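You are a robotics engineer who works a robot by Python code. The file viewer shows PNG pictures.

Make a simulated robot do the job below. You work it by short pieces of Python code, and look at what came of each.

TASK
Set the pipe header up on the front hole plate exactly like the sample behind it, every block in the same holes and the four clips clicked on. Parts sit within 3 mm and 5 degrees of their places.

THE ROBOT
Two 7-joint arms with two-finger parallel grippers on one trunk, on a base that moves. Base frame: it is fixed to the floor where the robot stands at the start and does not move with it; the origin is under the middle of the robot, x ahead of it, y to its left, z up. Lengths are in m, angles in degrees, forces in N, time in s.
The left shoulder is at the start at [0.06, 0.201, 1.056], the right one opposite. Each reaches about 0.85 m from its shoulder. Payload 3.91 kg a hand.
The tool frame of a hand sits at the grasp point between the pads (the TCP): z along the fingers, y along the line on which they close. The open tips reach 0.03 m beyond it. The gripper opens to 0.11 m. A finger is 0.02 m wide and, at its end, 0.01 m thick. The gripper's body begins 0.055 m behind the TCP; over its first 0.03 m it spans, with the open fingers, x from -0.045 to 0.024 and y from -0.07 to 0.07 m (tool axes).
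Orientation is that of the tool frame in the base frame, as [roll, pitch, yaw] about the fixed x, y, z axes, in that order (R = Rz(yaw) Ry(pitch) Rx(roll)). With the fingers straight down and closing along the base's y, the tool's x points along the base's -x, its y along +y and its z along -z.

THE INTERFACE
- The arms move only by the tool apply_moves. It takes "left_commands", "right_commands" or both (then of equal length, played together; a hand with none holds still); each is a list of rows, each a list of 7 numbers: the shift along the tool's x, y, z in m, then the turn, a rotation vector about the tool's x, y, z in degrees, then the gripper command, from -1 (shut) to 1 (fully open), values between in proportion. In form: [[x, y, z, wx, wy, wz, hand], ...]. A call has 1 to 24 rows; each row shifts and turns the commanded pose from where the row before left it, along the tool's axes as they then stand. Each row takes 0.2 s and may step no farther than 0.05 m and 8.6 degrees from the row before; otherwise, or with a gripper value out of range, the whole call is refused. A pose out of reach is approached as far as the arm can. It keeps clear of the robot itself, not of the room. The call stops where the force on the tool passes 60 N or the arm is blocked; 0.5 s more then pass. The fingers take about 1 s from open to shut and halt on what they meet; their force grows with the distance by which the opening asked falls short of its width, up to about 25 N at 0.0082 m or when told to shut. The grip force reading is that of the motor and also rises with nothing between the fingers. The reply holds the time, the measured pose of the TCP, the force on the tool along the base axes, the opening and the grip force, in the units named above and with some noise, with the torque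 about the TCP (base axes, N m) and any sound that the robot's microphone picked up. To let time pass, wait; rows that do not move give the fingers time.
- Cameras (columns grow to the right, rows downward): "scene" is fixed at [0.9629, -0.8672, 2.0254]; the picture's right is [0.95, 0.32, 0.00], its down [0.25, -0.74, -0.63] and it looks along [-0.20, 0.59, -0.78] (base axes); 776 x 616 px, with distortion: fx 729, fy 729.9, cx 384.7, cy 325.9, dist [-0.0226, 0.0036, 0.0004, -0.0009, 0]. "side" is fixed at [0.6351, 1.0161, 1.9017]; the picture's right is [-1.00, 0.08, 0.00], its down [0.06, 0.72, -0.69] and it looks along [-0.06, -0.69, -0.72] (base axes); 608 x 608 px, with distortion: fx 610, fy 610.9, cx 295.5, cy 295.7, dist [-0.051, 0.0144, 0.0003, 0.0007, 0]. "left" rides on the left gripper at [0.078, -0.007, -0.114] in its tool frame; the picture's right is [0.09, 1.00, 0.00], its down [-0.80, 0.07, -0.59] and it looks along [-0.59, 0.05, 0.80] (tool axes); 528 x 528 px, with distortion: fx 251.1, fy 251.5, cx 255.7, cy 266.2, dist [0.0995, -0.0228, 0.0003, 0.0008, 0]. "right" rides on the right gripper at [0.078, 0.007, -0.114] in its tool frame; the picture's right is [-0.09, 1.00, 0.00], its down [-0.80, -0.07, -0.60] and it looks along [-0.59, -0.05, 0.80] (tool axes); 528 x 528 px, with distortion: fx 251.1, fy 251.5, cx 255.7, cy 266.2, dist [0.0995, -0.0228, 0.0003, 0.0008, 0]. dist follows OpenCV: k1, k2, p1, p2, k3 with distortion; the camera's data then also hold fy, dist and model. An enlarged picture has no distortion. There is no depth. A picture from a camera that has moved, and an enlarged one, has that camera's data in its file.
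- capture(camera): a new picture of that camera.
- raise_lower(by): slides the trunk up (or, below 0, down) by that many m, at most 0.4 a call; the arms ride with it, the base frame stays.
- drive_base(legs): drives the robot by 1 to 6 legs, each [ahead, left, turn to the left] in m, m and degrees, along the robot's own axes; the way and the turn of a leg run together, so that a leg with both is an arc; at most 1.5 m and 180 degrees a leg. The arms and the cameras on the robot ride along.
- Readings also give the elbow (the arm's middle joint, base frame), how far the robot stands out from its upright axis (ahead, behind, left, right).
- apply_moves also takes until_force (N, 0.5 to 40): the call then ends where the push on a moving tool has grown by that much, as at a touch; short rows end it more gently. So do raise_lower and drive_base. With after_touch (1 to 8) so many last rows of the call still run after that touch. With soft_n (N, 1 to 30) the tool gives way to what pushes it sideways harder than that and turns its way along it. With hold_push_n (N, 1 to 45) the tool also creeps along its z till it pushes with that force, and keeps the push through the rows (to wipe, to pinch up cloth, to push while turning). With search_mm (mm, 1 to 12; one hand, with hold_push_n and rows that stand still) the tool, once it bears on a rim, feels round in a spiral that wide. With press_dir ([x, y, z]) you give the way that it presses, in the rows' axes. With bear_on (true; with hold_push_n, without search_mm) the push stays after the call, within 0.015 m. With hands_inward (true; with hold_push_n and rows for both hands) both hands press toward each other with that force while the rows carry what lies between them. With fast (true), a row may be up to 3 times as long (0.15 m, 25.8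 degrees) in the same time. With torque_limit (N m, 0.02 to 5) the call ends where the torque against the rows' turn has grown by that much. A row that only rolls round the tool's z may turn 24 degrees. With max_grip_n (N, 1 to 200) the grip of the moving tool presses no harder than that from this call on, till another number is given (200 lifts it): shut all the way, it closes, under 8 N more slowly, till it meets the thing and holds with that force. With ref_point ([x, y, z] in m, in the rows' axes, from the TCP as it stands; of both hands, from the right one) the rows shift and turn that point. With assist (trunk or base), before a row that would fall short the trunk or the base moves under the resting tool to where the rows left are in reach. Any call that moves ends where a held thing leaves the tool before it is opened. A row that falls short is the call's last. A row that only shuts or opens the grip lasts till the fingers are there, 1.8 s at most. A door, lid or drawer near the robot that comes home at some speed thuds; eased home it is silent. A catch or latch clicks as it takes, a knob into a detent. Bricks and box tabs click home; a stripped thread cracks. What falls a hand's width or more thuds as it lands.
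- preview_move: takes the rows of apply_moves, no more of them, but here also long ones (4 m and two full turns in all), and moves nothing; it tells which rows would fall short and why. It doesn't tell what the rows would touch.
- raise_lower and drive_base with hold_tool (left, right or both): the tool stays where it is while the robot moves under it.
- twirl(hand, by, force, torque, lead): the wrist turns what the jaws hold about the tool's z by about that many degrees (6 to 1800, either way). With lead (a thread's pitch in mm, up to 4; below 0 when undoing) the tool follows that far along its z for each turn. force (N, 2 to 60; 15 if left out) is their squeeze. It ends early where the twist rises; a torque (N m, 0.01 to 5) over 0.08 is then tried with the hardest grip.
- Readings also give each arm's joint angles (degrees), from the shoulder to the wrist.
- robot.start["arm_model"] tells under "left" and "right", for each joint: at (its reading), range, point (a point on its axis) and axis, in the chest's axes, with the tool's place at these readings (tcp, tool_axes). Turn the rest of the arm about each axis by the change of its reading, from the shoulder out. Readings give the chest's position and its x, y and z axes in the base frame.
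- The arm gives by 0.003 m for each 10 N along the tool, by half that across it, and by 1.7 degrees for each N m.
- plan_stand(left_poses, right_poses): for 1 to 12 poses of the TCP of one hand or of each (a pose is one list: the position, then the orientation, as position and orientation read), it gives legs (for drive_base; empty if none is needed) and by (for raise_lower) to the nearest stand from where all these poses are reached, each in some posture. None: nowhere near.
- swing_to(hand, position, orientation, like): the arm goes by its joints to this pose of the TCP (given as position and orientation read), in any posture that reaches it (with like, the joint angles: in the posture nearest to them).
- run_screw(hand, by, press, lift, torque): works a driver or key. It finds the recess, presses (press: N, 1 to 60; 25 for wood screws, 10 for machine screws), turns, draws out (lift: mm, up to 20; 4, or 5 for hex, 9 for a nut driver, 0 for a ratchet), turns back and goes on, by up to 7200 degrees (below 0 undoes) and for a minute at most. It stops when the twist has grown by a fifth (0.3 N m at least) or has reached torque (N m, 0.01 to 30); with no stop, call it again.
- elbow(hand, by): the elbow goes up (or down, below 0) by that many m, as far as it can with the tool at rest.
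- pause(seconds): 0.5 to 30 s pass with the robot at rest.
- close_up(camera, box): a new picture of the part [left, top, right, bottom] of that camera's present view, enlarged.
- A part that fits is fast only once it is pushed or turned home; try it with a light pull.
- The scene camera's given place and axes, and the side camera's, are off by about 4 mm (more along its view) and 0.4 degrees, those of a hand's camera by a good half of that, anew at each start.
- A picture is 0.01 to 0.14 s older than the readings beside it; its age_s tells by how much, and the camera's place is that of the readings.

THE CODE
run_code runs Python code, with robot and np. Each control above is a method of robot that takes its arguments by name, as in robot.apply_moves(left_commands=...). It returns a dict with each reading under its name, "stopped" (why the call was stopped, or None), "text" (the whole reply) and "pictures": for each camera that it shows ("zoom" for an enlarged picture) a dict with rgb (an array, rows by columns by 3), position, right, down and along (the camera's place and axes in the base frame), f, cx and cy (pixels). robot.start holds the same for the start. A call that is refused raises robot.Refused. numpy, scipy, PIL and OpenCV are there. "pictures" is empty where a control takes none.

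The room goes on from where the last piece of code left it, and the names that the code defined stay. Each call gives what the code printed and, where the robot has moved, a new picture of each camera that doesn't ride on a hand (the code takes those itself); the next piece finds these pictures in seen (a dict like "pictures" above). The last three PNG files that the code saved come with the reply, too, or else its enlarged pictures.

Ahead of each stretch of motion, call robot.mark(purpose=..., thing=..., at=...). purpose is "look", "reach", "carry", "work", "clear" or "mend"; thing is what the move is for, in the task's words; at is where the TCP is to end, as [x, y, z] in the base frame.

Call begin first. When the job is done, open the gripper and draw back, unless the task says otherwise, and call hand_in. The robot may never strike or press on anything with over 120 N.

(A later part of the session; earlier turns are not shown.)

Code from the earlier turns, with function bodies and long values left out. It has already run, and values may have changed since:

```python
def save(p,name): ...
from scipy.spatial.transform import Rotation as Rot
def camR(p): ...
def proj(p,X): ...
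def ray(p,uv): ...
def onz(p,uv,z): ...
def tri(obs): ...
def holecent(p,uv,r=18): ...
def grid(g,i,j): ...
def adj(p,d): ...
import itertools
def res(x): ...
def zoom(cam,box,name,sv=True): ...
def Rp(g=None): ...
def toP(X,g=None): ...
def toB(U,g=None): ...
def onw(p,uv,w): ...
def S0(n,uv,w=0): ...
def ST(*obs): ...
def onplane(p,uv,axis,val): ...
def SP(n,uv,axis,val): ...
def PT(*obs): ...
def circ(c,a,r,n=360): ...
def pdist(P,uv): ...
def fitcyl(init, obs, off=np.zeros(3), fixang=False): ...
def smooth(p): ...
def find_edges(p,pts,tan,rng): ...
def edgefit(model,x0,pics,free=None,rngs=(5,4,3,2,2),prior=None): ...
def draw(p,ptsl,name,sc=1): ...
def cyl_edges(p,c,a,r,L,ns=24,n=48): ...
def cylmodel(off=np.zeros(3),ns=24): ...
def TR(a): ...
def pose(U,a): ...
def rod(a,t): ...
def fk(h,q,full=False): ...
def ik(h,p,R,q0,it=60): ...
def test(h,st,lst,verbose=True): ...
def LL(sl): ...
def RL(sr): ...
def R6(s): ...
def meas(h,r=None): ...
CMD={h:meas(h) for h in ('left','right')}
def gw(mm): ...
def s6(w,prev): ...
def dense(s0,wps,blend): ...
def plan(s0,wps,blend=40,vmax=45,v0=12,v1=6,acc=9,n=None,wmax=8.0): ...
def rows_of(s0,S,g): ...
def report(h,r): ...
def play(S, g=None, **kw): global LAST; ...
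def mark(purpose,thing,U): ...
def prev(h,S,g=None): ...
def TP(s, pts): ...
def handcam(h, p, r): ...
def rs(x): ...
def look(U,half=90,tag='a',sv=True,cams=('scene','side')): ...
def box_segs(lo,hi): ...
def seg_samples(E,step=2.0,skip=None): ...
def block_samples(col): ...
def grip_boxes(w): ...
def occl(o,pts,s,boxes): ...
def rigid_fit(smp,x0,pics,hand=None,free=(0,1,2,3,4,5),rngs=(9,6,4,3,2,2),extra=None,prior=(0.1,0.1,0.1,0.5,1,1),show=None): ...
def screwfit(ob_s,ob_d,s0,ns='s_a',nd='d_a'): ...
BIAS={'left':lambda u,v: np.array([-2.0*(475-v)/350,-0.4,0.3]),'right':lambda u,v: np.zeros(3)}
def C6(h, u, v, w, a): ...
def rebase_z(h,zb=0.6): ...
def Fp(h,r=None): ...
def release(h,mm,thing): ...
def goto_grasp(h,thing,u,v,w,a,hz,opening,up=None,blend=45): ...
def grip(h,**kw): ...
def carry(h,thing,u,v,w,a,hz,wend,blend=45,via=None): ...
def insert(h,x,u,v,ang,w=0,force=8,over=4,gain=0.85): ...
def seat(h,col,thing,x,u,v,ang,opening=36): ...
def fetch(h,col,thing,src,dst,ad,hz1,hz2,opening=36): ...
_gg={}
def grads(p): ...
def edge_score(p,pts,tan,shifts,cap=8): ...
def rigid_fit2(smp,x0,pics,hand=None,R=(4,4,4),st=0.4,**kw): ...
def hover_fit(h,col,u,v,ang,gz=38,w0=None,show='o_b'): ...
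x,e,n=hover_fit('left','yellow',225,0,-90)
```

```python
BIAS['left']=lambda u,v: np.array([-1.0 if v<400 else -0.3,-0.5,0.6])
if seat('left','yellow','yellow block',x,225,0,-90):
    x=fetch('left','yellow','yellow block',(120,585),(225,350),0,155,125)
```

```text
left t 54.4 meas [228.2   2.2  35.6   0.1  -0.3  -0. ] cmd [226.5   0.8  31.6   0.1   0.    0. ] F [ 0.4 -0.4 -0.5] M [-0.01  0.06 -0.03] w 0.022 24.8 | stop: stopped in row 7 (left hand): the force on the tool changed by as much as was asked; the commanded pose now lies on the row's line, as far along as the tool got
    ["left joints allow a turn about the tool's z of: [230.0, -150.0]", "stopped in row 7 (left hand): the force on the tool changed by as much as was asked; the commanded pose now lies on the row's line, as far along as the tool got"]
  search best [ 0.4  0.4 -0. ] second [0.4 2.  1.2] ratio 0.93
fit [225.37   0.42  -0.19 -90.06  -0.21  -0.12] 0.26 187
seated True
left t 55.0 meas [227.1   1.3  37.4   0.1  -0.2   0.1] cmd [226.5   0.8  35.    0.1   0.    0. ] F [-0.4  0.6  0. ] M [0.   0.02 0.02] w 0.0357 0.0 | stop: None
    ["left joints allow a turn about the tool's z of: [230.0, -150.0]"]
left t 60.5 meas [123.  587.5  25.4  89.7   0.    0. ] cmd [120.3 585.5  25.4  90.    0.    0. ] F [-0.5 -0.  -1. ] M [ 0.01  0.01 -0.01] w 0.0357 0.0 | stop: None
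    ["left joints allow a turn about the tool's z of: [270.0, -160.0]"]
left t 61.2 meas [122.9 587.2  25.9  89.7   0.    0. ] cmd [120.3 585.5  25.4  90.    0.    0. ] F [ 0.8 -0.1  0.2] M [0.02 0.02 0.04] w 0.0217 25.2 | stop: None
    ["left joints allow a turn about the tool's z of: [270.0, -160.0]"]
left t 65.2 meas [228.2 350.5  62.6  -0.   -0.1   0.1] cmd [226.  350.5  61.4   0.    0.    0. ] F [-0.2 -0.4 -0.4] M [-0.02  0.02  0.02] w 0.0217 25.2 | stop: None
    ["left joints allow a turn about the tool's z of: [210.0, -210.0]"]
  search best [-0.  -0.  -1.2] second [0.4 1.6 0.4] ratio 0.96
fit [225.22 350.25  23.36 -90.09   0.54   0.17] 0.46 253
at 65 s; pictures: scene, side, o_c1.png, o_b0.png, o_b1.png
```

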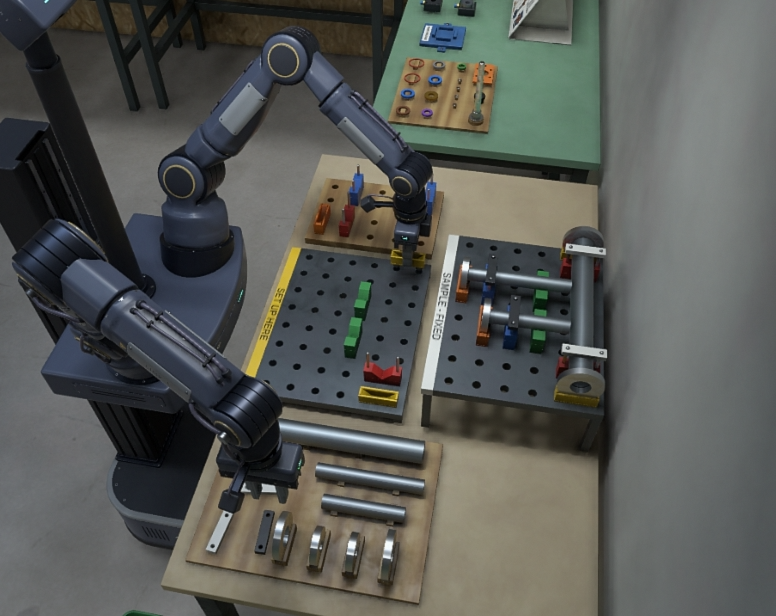

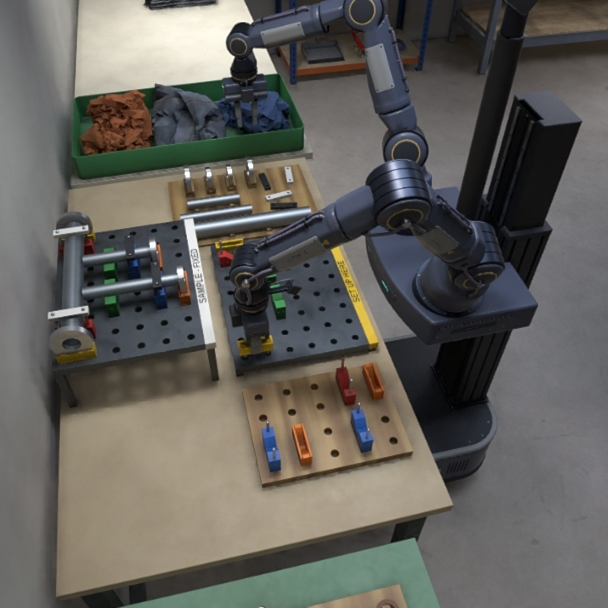

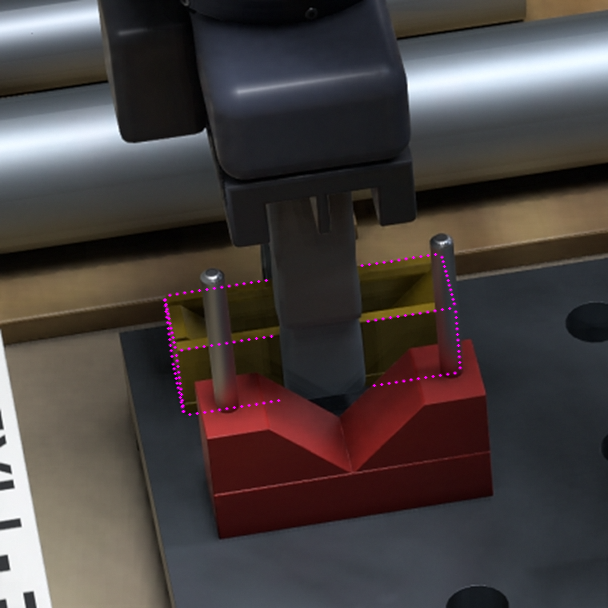

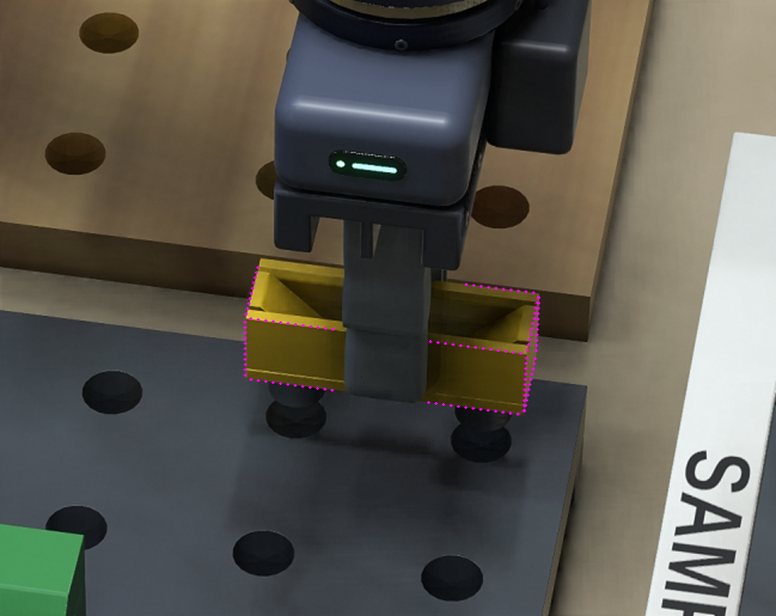

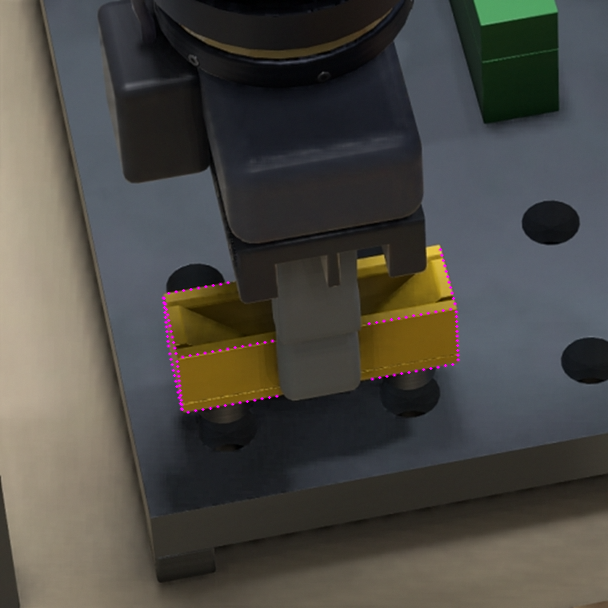

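```python
def seat(h,col,thing,x,u,v,ang,opening=36):
    r=insert(h,x,u,v,ang); z1=meas(h)[2]
    y,e,n=hover_fit(h,col,u,v,ang,w0=0,show='o_c')
    ok=abs(y[2])<1.0 and np.hypot(y[0]-u,y[1]-v)<1.6 and r['stopped'] is not None and CMD[h][2]<41
    print('seated',ok)
    if ok:
        release(h,opening,thing); CMD[h][2]=(z1+meas(h)[2])/2-0.6
    return ok
if seat('left','yellow','yellow block',x,225,350,-90):
    x=fetch('left','red','red block',(60,475),(225,300),0,148,125)
```

```text
left t 66.7 meas [226.6 351.   39.   -0.   -0.2   0.1] cmd [225.8 350.3  34.    0.1   0.    0. ] F [0.3 1.2 5.5] M [-0.03  0.24  0.01] w 0.0217 24.8 | stop: None
    ["left joints allow a turn about the tool's z of: [210.0, -210.0]"]
  search best [-0.4  0.4 -0.4] second [-0.4  1.6  1.6] ratio 0.96
fit [224.56 350.35  -0.14 -90.04   0.42  -0.01] 0.28 253
seated False
at 67 s; pictures: scene, side, o_c0.png, o_c1.png
```

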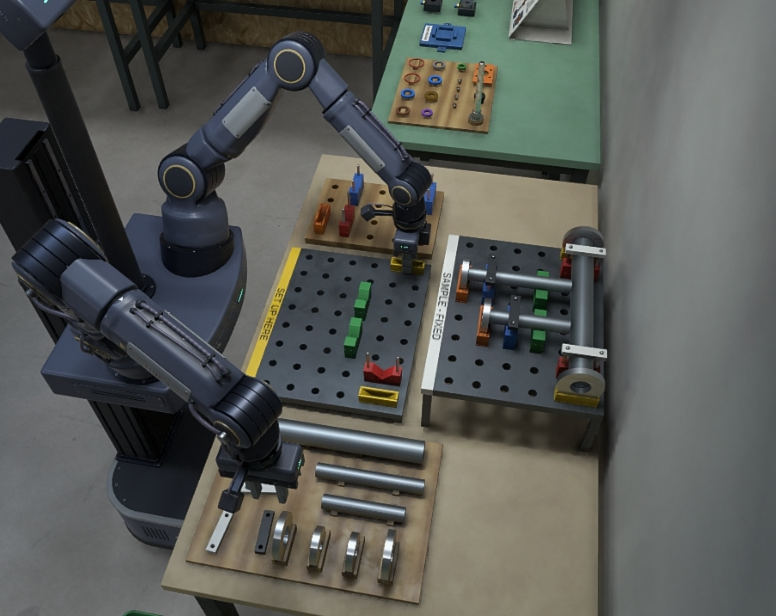

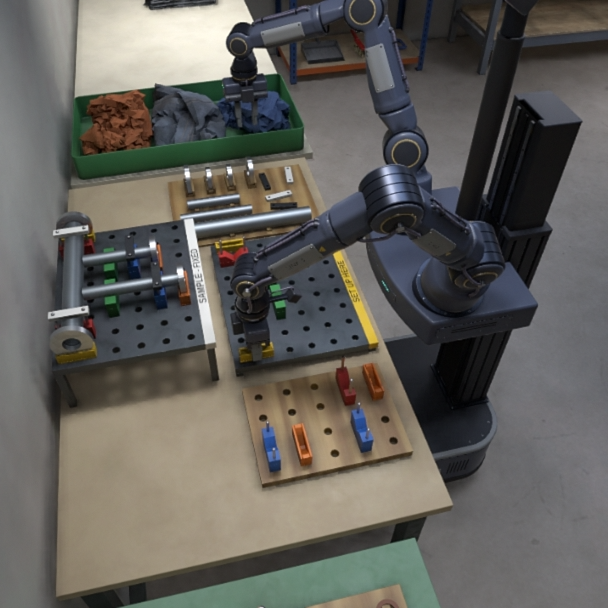

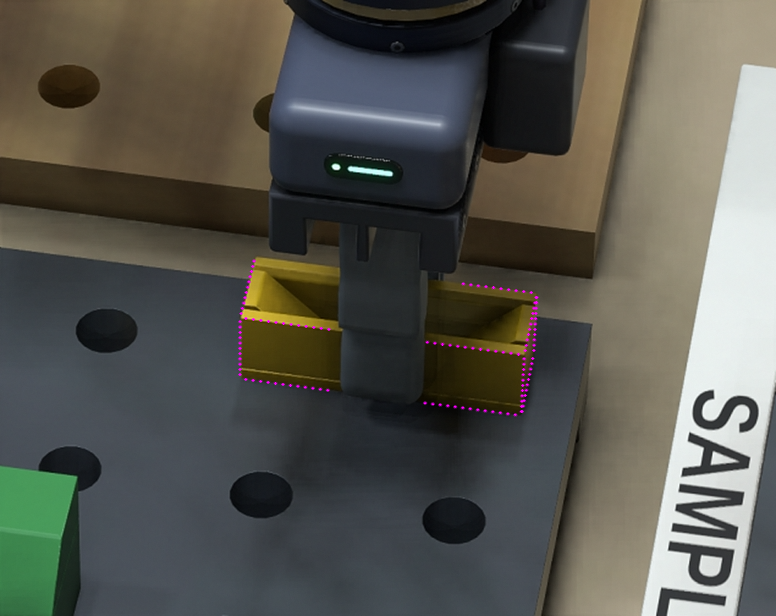

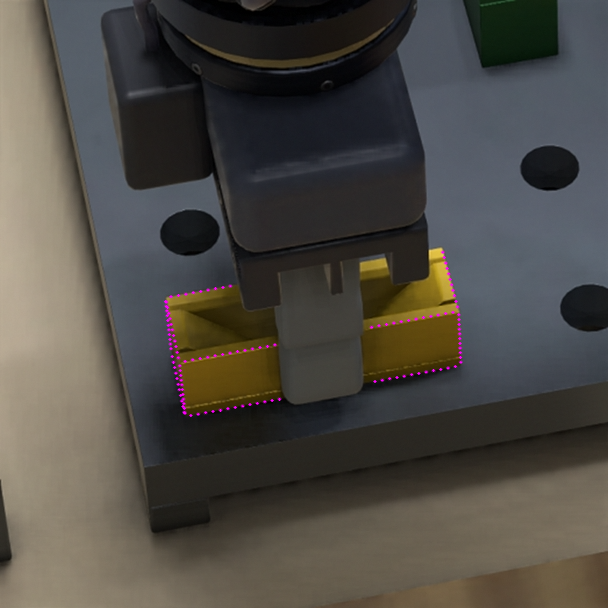

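```python
def seat(h,col,thing,x,u,v,ang,opening=36):
    r=insert(h,x,u,v,ang); z1=meas(h)[2]
    y,e,n=hover_fit(h,col,u,v,ang,w0=0,show='o_c')
    ok=abs(y[2])<1.0 and np.hypot(y[0]-u,y[1]-v)<1.6 and (r['stopped'] is not None or Fp(h)[2]>2) and CMD[h][2]<41
    print('seated',ok)
    if ok:
        release(h,opening,thing)
        if r['stopped']: CMD[h][2]=(z1+meas(h)[2])/2-0.6
    return ok
release('left',36,'yellow block')
x=fetch('left','red','red block',(60,475),(225,300),0,148,125)
```

```text
left t 67.9 meas [227.1 351.2  38.6  -0.   -0.1   0.1] cmd [225.8 350.3  34.    0.1   0.    0. ] F [-0.2 -0.7 -0.1] M [ 0.02 -0.   -0.04] w 0.0357 0.1 | stop: None
    ["left joints allow a turn about the tool's z of: [210.0, -210.0]"]
left t 72.0 meas [ 61.9 475.5  26.7  90.1   0.    0. ] cmd [ 60.3 475.5  25.4  90.    0.    0. ] F [ 0.3  0.7 -0.3] M [ 0.01 -0.02  0.01] w 0.0357 0.1 | stop: None
    ["left joints allow a turn about the tool's z of: [290.0, -160.0]"]
left t 73.1 meas [ 62.3 476.7  26.2  90.1   0.    0. ] cmd [ 60.3 475.5  25.4  90.    0.    0. ] F [-0.2  0.5  1.3] M [ 0.04  0.06 -0.02] w 0.0219 25.0 | stop: None
    ["left joints allow a turn about the tool's z of: [290.0, -160.0]"]
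left t 77.1 meas [228.2 298.9  63.3   0.3   0.1   0. ] cmd [226.  300.5  61.4   0.    0.    0. ] F [-0.  -0.1 -0.9] M [-0.02  0.    0.  ] w 0.0219 24.4 | stop: None
    ["left joints allow a turn about the tool's z of: [220.0, -200.0]"]
  search best [ 0.8 -0.  -0. ] second [ 0.4  0.8 -1.2] ratio 0.88
fit [225.61 300.2   24.4  -89.83   0.37  -0.1 ] 0.26 237
at 77 s; pictures: scene, side, o_b0.png, o_b1.png
```

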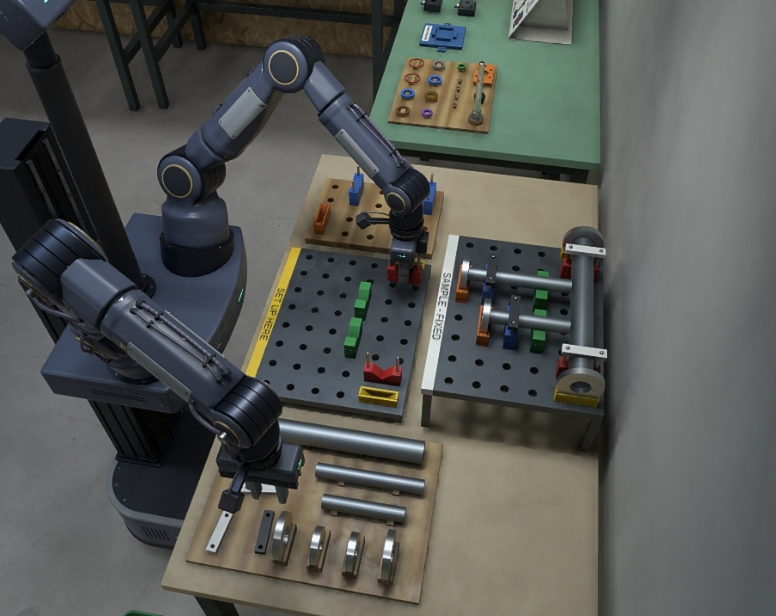

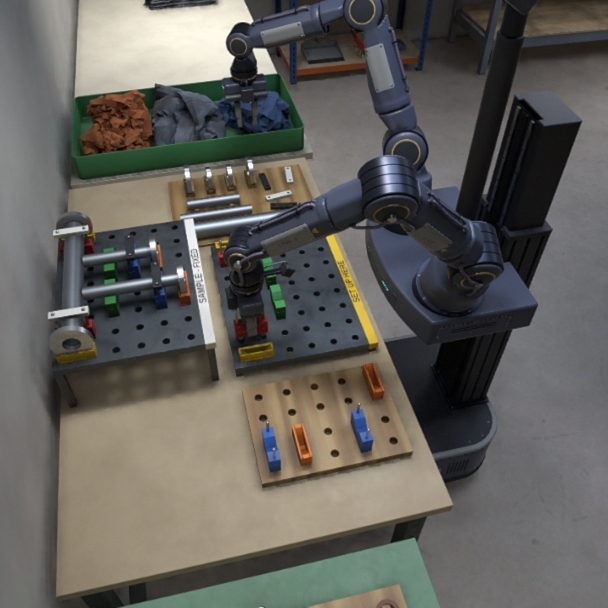

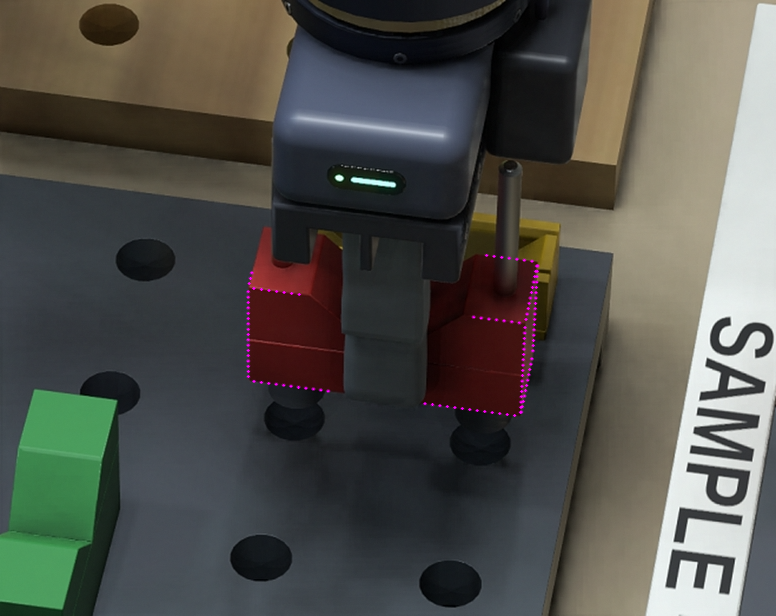

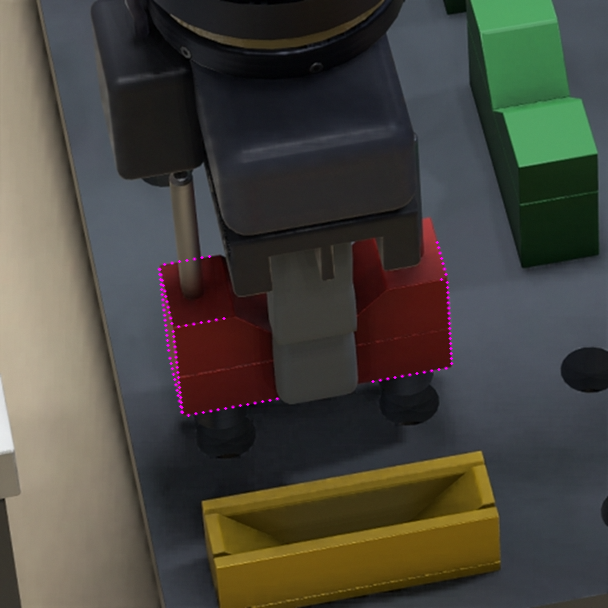

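```python
if seat('left','red','red block',x,225,300,-90):
    x=fetch('left','blue','blue block',(240,585),(100,125),90,152,140)
```

```text
left t 79.2 meas [228.  300.2  38.   -0.1   0.1   0.2] cmd [225.5 300.3  33.   -0.1   0.    0. ] F [ 0.3  1.9 -0.2] M [ 0.03 -0.    0.05] w 0.0219 25.0 | stop: stopped in row 7 (left hand): the force on the tool changed by as much as was asked; the commanded pose now lies on the row's line, as far along as the tool got
    ["left joints allow a turn about the tool's z of: [220.0, -210.0]", "stopped in row 7 (left hand): the force on the tool changed by as much as was asked; the commanded pose now lies on the row's line, as far along as the tool got"]
  search best [-0.4 -0.4 -0. ] second [-0.4  0.8 -1.2] ratio 0.91
fit [224.74 299.77   0.23 -90.12   0.26  -0.04] 0.29 242
seated True
left t 80.2 meas [227.1 300.2  38.4  -0.1   0.   -0.2] cmd [225.5 300.3  37.4  -0.1   0.    0. ] F [-0.  -0.8  0.2] M [ 0.01 -0.01  0.  ] w 0.036 0.2 | stop: None
    ["left joints allow a turn about the tool's z of: [220.0, -210.0]"]
left t 84.4 meas [242.2 586.6  25.3  89.8  -0.1  -0.1] cmd [240.3 585.5  25.4  90.    0.    0. ] F [0.5 0.1 0.5] M [ 0.03 -0.01  0.01] w 0.036 0.2 | stop: None
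    ["left joints allow a turn about the tool's z of: [270.0, -140.0]"]
left t 85.1 meas [242.2 586.4  25.5  89.8   0.   -0.1] cmd [240.3 585.5  25.4  90.    0.    0. ] F [ 0.2  0.4 -1.1] M [0.08 0.01 0.01] w 0.0218 24.8 | stop: None
    ["left joints allow a turn about the tool's z of: [270.0, -140.0]"]
left t 89.3 meas [102.6 124.   61.8  89.8  -0.1   0. ] cmd [101.  125.5  61.4  90.    0.    0. ] F [-0.   0.5 -1.9] M [0.02 0.04 0.  ] w 0.0218 25.1 | stop: None
    ["left joints allow a turn about the tool's z of: [350.0, -90.0]"]
  search best [ 0.4 -1.6 -0.4] second [ 0.4 -0.4  0.4] ratio 0.90
fit [100.4  123.11  24.06   0.36   0.06  -0.77] 0.24 180
at 89 s; pictures: scene, side, o_c1.png, o_b0.png, o_b1.png
```

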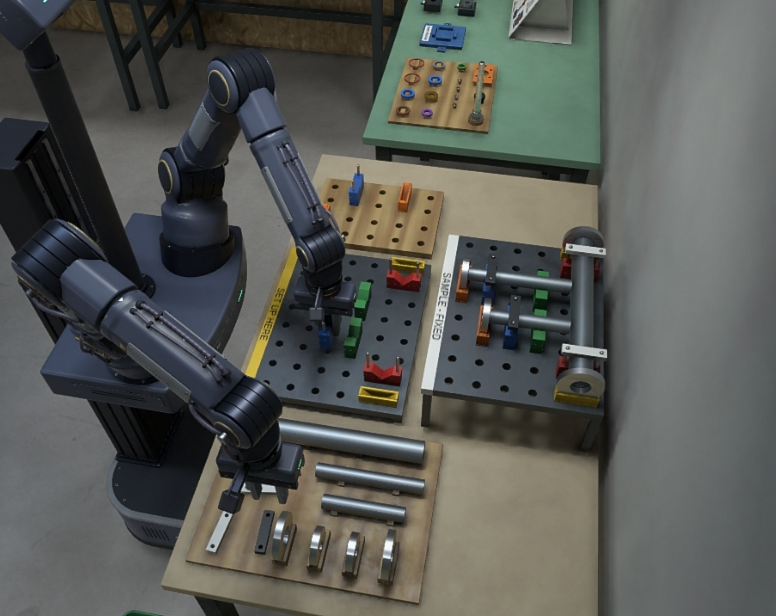

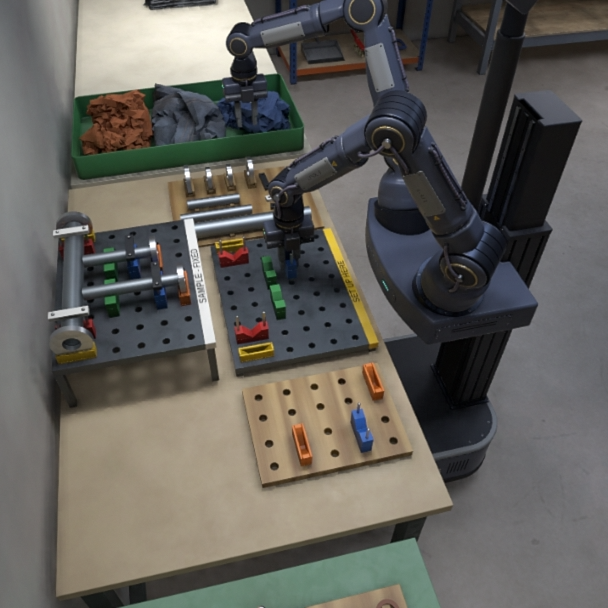

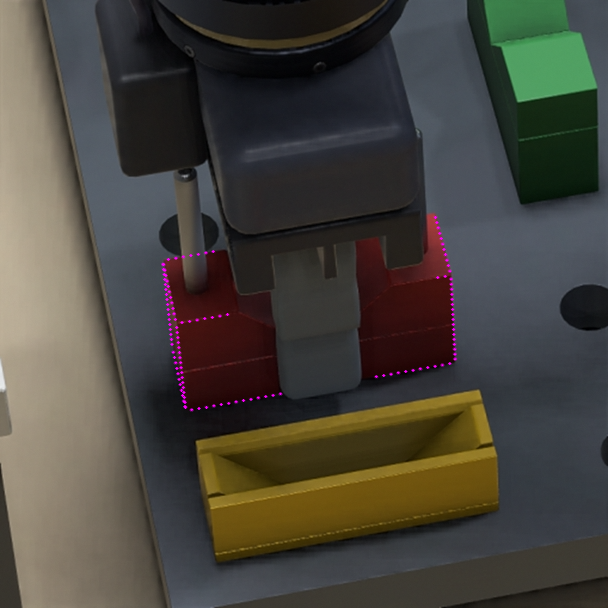

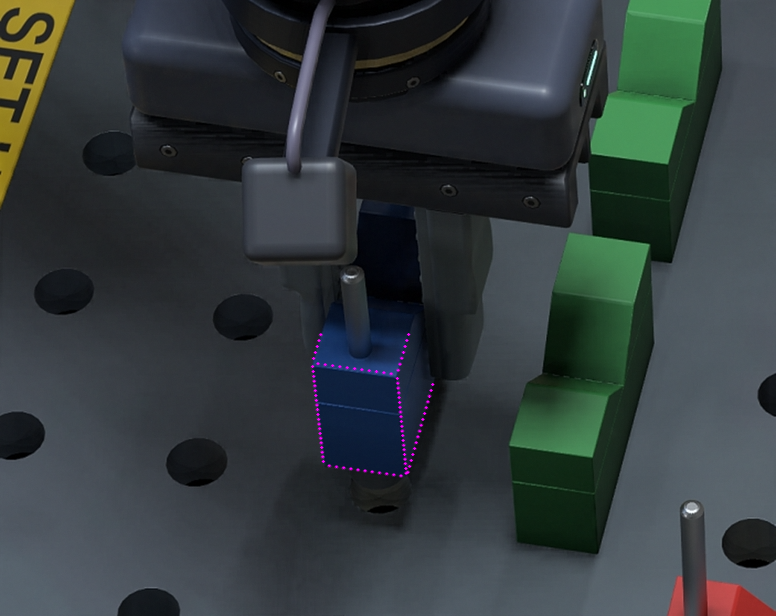

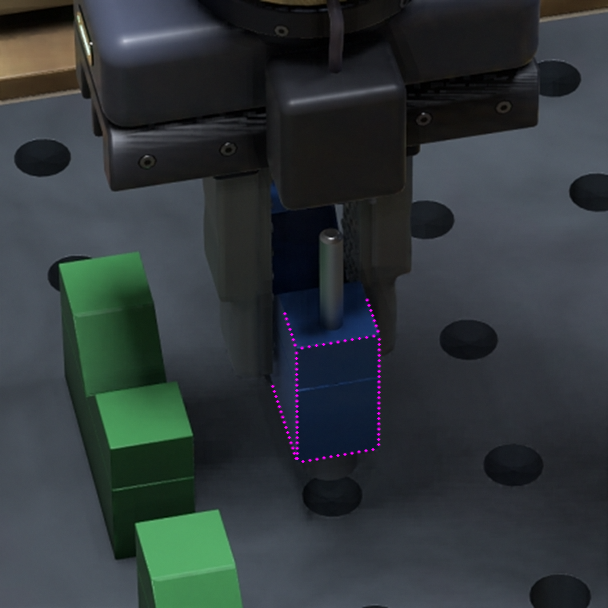

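```python
if seat('left','blue','blue block',x,100,125,0):
    x=fetch('left','orange','orange block',(180,585),(50,125),90,150,140)
```

```text
left t 91.5 meas [103.2 125.2  37.9  89.8  -0.1  -0.1] cmd [100.7 127.1  33.3  89.7   0.    0. ] F [ 0.8  0.6 -0.8] M [0. 0. 0.] w 0.0218 25.2 | stop: stopped in row 7 (left hand): the force on the tool changed by as much as was asked; the commanded pose now lies on the row's line, as far along as the tool got
    ["left joints allow a turn about the tool's z of: [350.0, -100.0]", "stopped in row 7 (left hand): the force on the tool changed by as much as was asked; the commanded pose now lies on the row's line, as far along as the tool got"]
  search best [ 0.4  0.4 -0. ] second [0.4 1.2 1.2] ratio 0.87
fit [100.46 125.54  -0.11   0.17   0.03   0.26] 0.46 183
seated True
left t 92.9 meas [102.2 127.2  38.7  89.8  -0.1   0. ] cmd [100.7 127.1  37.3  89.7   0.    0. ] F [ 0.1 -0.   0.1] M [-0.   -0.01  0.02] w 0.0359 0.0 | stop: None
    ["left joints allow a turn about the tool's z of: [350.0, -100.0]"]
left t 97.7 meas [182.7 586.9  26.3  89.8  -0.1   0. ] cmd [180.3 585.5  25.4  90.    0.    0. ] F [-0.6  0.5  0.3] M [ 0.    0.01 -0.02] w 0.0359 0.1 | stop: None
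    ["left joints allow a turn about the tool's z of: [270.0, -150.0]"]
left t 98.5 meas [182.5 586.7  26.6  89.8  -0.1   0. ] cmd [180.3 585.5  25.4  90.    0.    0. ] F [-0.   0.5 -0.1] M [ 0.07 -0.02 -0.02] w 0.022 25.3 | stop: None
    ["left joints allow a turn about the tool's z of: [270.0, -150.0]"]
left t 103.4 meas [ 51.9 125.6  60.   89.8  -0.2   0. ] cmd [ 51.  125.5  61.4  90.    0.    0. ] F [ 0.5 -0.6 -1.3] M [0.02 0.02 0.01] w 0.022 25.2 | stop: None
    ["left joints allow a turn about the tool's z of: [360.0, -90.0]"]
  search best [ 0.8  0.4 -2. ] second [ 0.8  1.2 -0.8] ratio 0.88
fit [ 50.85 125.23  22.4    0.14  -0.3   -0.07] 0.26 229
at 103 s; pictures: scene, side, o_c1.png, o_b0.png, o_b1.png
```

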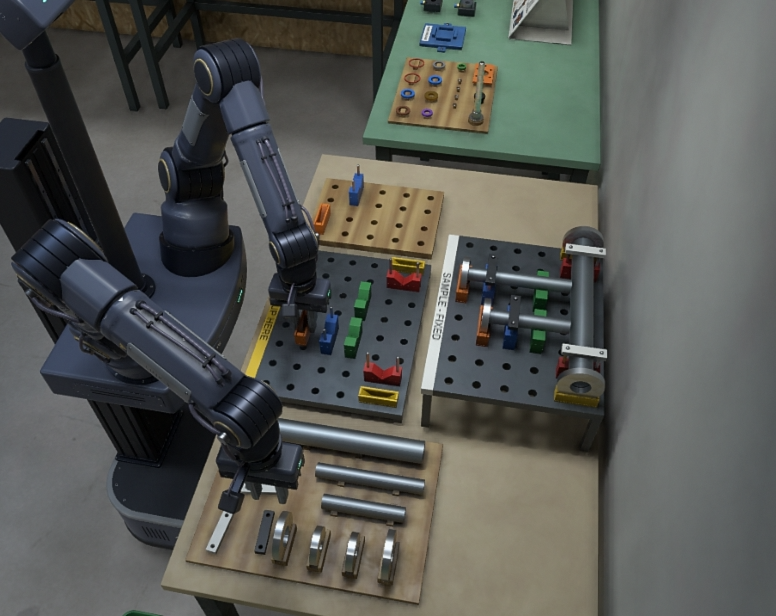

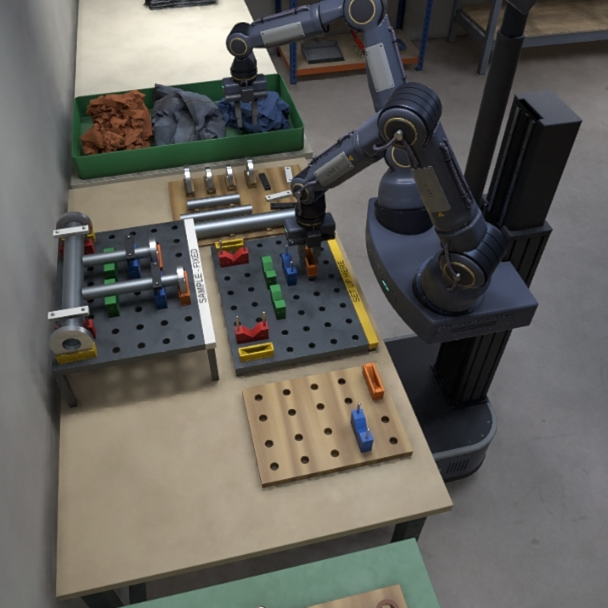

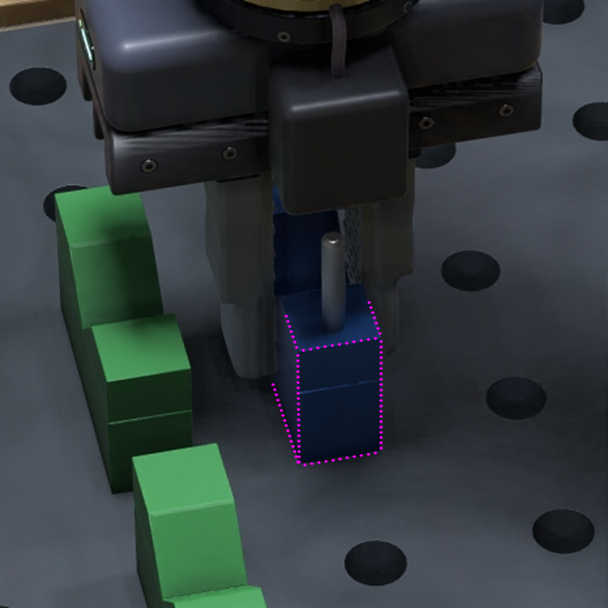

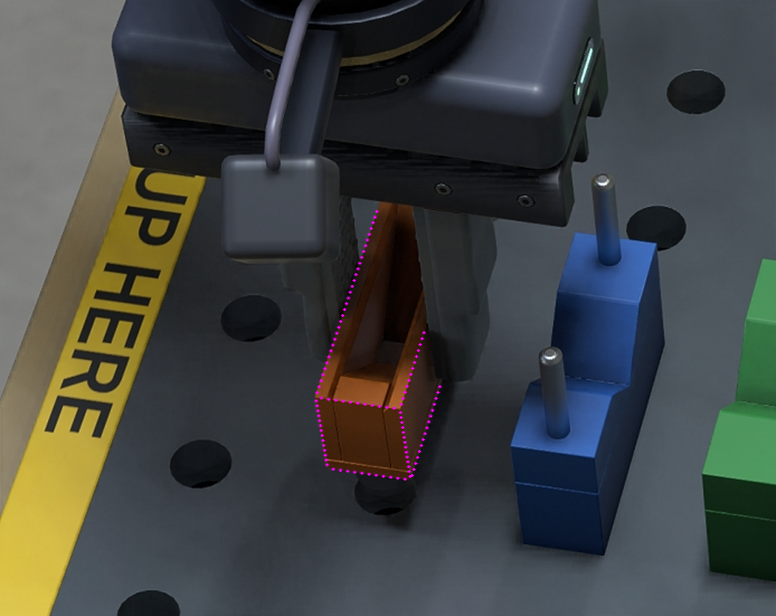

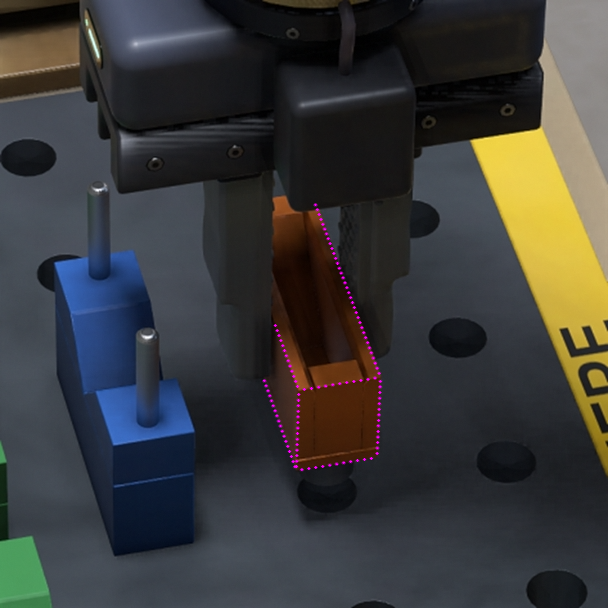

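```python
if seat('left','orange','orange block',x,50,125,0):
    x=fetch('left','blue','blue block',(60,585),(50,225),90,135,110)
```

```text
left t 105.4 meas [ 53.1 126.2  38.6  89.8  -0.2   0. ] cmd [ 50.3 125.3  35.   89.9   0.    0. ] F [ 0.2 -0.5 -1.4] M [-0.05  0.01 -0.01] w 0.022 25.2 | stop: stopped in row 6 (left hand): the force on the tool changed by as much as was asked; the commanded pose now lies on the row's line, as far along as the tool got
    ["left joints allow a turn about the tool's z of: [360.0, -100.0]", "stopped in row 6 (left hand): the force on the tool changed by as much as was asked; the commanded pose now lies on the row's line, as far along as the tool got"]
  search best [-0.4 -0.  -0. ] second [-0.4  1.2  1.2] ratio 0.90
fit [ 49.75 125.02   0.18   0.17  -0.24  -0.02] 0.25 192
seated True
left t 106.2 meas [ 53.6 126.1  38.3  89.9  -0.2   0.1] cmd [ 50.3 125.3  38.   89.9   0.    0. ] F [-0.3 -0.8  0.7] M [ 0.03 -0.01  0.02] w 0.0358 0.0 | stop: None
    ["left joints allow a turn about the tool's z of: [360.0, -100.0]"]
left t 110.7 meas [ 62.5 583.7  22.8  89.9  -0.2   0.1] cmd [ 60.3 585.5  25.4  90.    0.    0. ] F [-0.2 -0.2  0.2] M [-0.01  0.01  0.  ] w 0.0358 0.1 | stop: None
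    ["left joints allow a turn about the tool's z of: [260.0, -170.0]"]
left t 111.7 meas [ 62.7 583.5  23.1  89.9  -0.2   0.1] cmd [ 60.3 585.5  25.4  90.    0.    0. ] F [-0.  -0.9  0.3] M [ 0.03 -0.    0.  ] w 0.0221 25.3 | stop: None
    ["left joints allow a turn about the tool's z of: [260.0, -170.0]"]
left t 115.5 meas [ 52.3 226.4  62.1  89.9  -0.2   0.2] cmd [ 51.  225.5  61.4  90.    0.    0. ] F [-0.8  0.2 -2.2] M [-0.03  0.02  0.03] w 0.0221 25.2 | stop: None
    ["left joints allow a turn about the tool's z of: [340.0, -120.0]"]
  search best [0.4 2.  0.8] second [0.4 2.8 2. ] ratio 0.87
fit [ 50.23 227.21  25.36   0.13   0.12   0.52] 0.26 179
at 116 s; pictures: scene, side, o_c1.png, o_b0.png, o_b1.png
```

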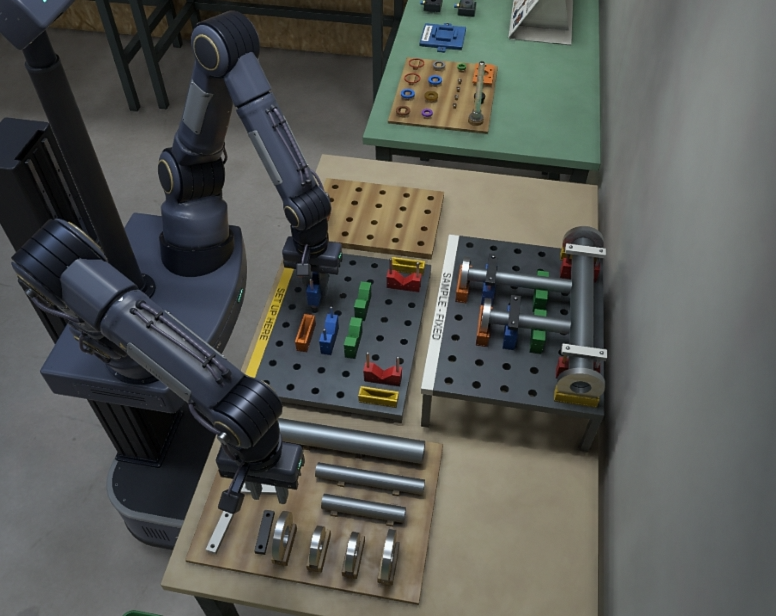

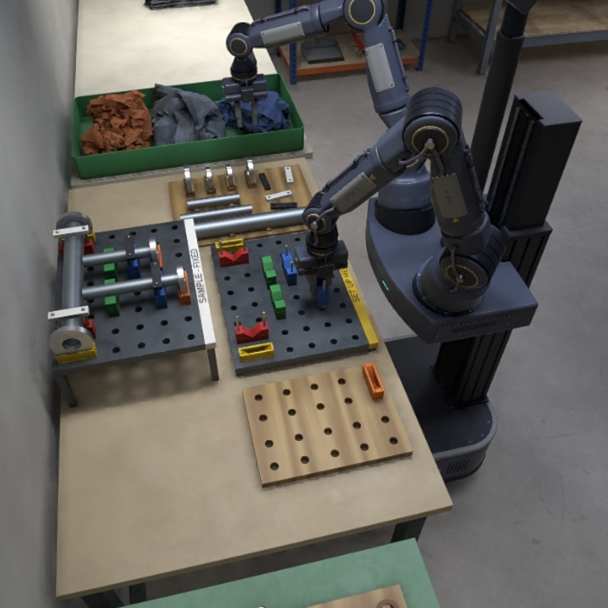

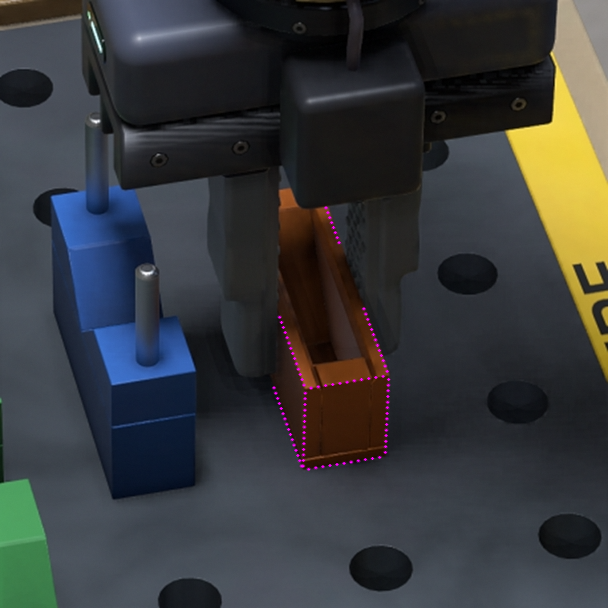

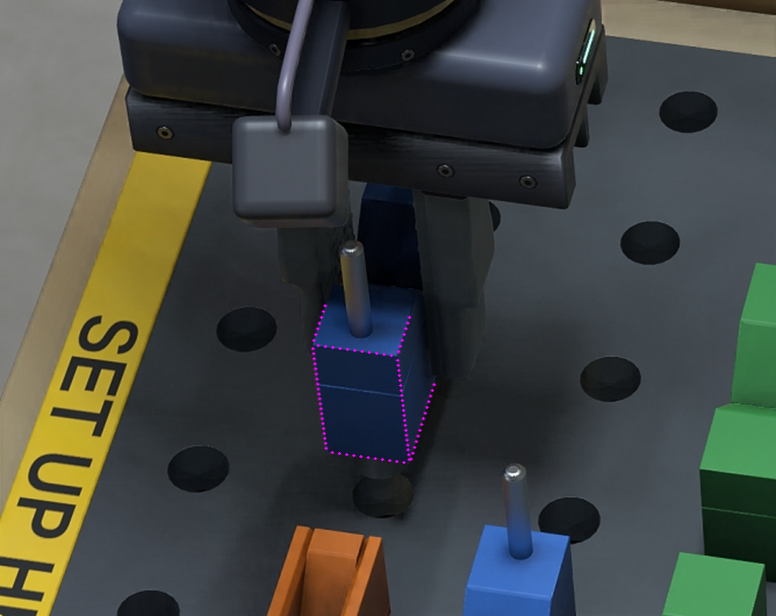

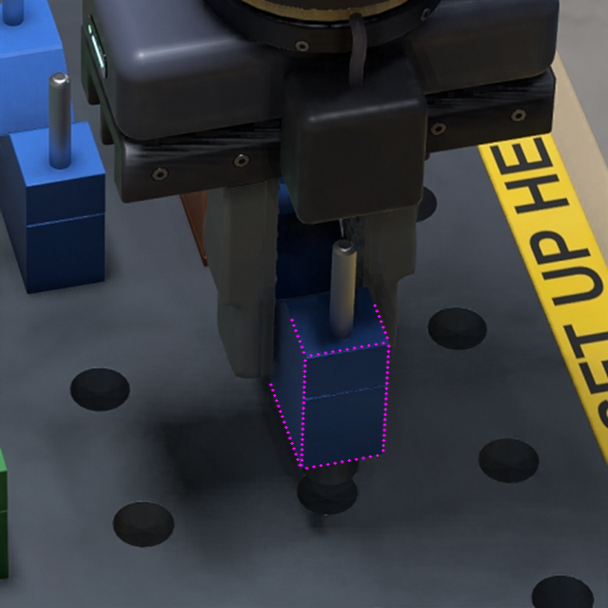

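```python
if seat('left','blue','blue block',x,50,225,0):
    x=fetch('left','orange','orange block',(0,475),(0,225),90,145,110)
```

```text
left t 117.6 meas [ 51.9 224.1  35.5  89.9  -0.2   0.1] cmd [ 50.8 223.6  32.   89.9   0.    0. ] F [0.9 0.6 0. ] M [-0.02 -0.08  0.03] w 0.0221 24.9 | stop: stopped in row 7 (left hand): the force on the tool changed by as much as was asked; the commanded pose now lies on the row's line, as far along as the tool got
    ["left joints allow a turn about the tool's z of: [350.0, -120.0]", "stopped in row 7 (left hand): the force on the tool changed by as much as was asked; the commanded pose now lies on the row's line, as far along as the tool got"]
  search best [ 0.4 -0.  -0. ] second [0.4 0.8 1.2] ratio 0.84
fit [ 50.22 225.21  -0.31   0.08   0.16   0.25] 0.27 178
seated True
left t 118.4 meas [ 52.4 224.2  35.6  89.9  -0.3   0.1] cmd [ 50.8 223.6  34.9  89.9   0.    0. ] F [0.1 0.1 0.3] M [-0.03  0.03  0.02] w 0.0356 0.0 | stop: None
    ["left joints allow a turn about the tool's z of: [350.0, -120.0]"]
left t 121.8 meas [  3.4 474.4  25.3  89.9  -0.2  -0. ] cmd [  0.3 475.5  25.4  90.    0.    0. ] F [-0.2 -0.6 -0.5] M [ 0.02  0.03 -0.01] w 0.0356 0.1 | stop: None
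    ["left joints allow a turn about the tool's z of: [280.0, -170.0]"]
left t 122.5 meas [  2.7 476.   25.9  89.9  -0.2  -0. ] cmd [  0.3 475.5  25.4  90.    0.    0. ] F [-1.1  1.6  1.4] M [-0.04 -0.02  0.01] w 0.0219 25.1 | stop: None
    ["left joints allow a turn about the tool's z of: [280.0, -170.0]"]
left t 125.3 meas [  2.  225.4  64.8  89.9  -0.2  -0. ] cmd [  1.  225.5  61.4  90.    0.    0. ] F [-0.9 -0.1 -2.3] M [ 0.01  0.02 -0.02] w 0.0219 25.1 | stop: None
    ["left joints allow a turn about the tool's z of: [350.0, -120.0]"]
  search best [-0. -0.  2.] second [0.4 1.2 3.6] ratio 0.87
fit [  0.11 224.84  26.38   0.28  -0.23  -0.15] 0.26 205
at 125 s; pictures: scene, side, o_c1.png, o_b0.png, o_b1.png
```

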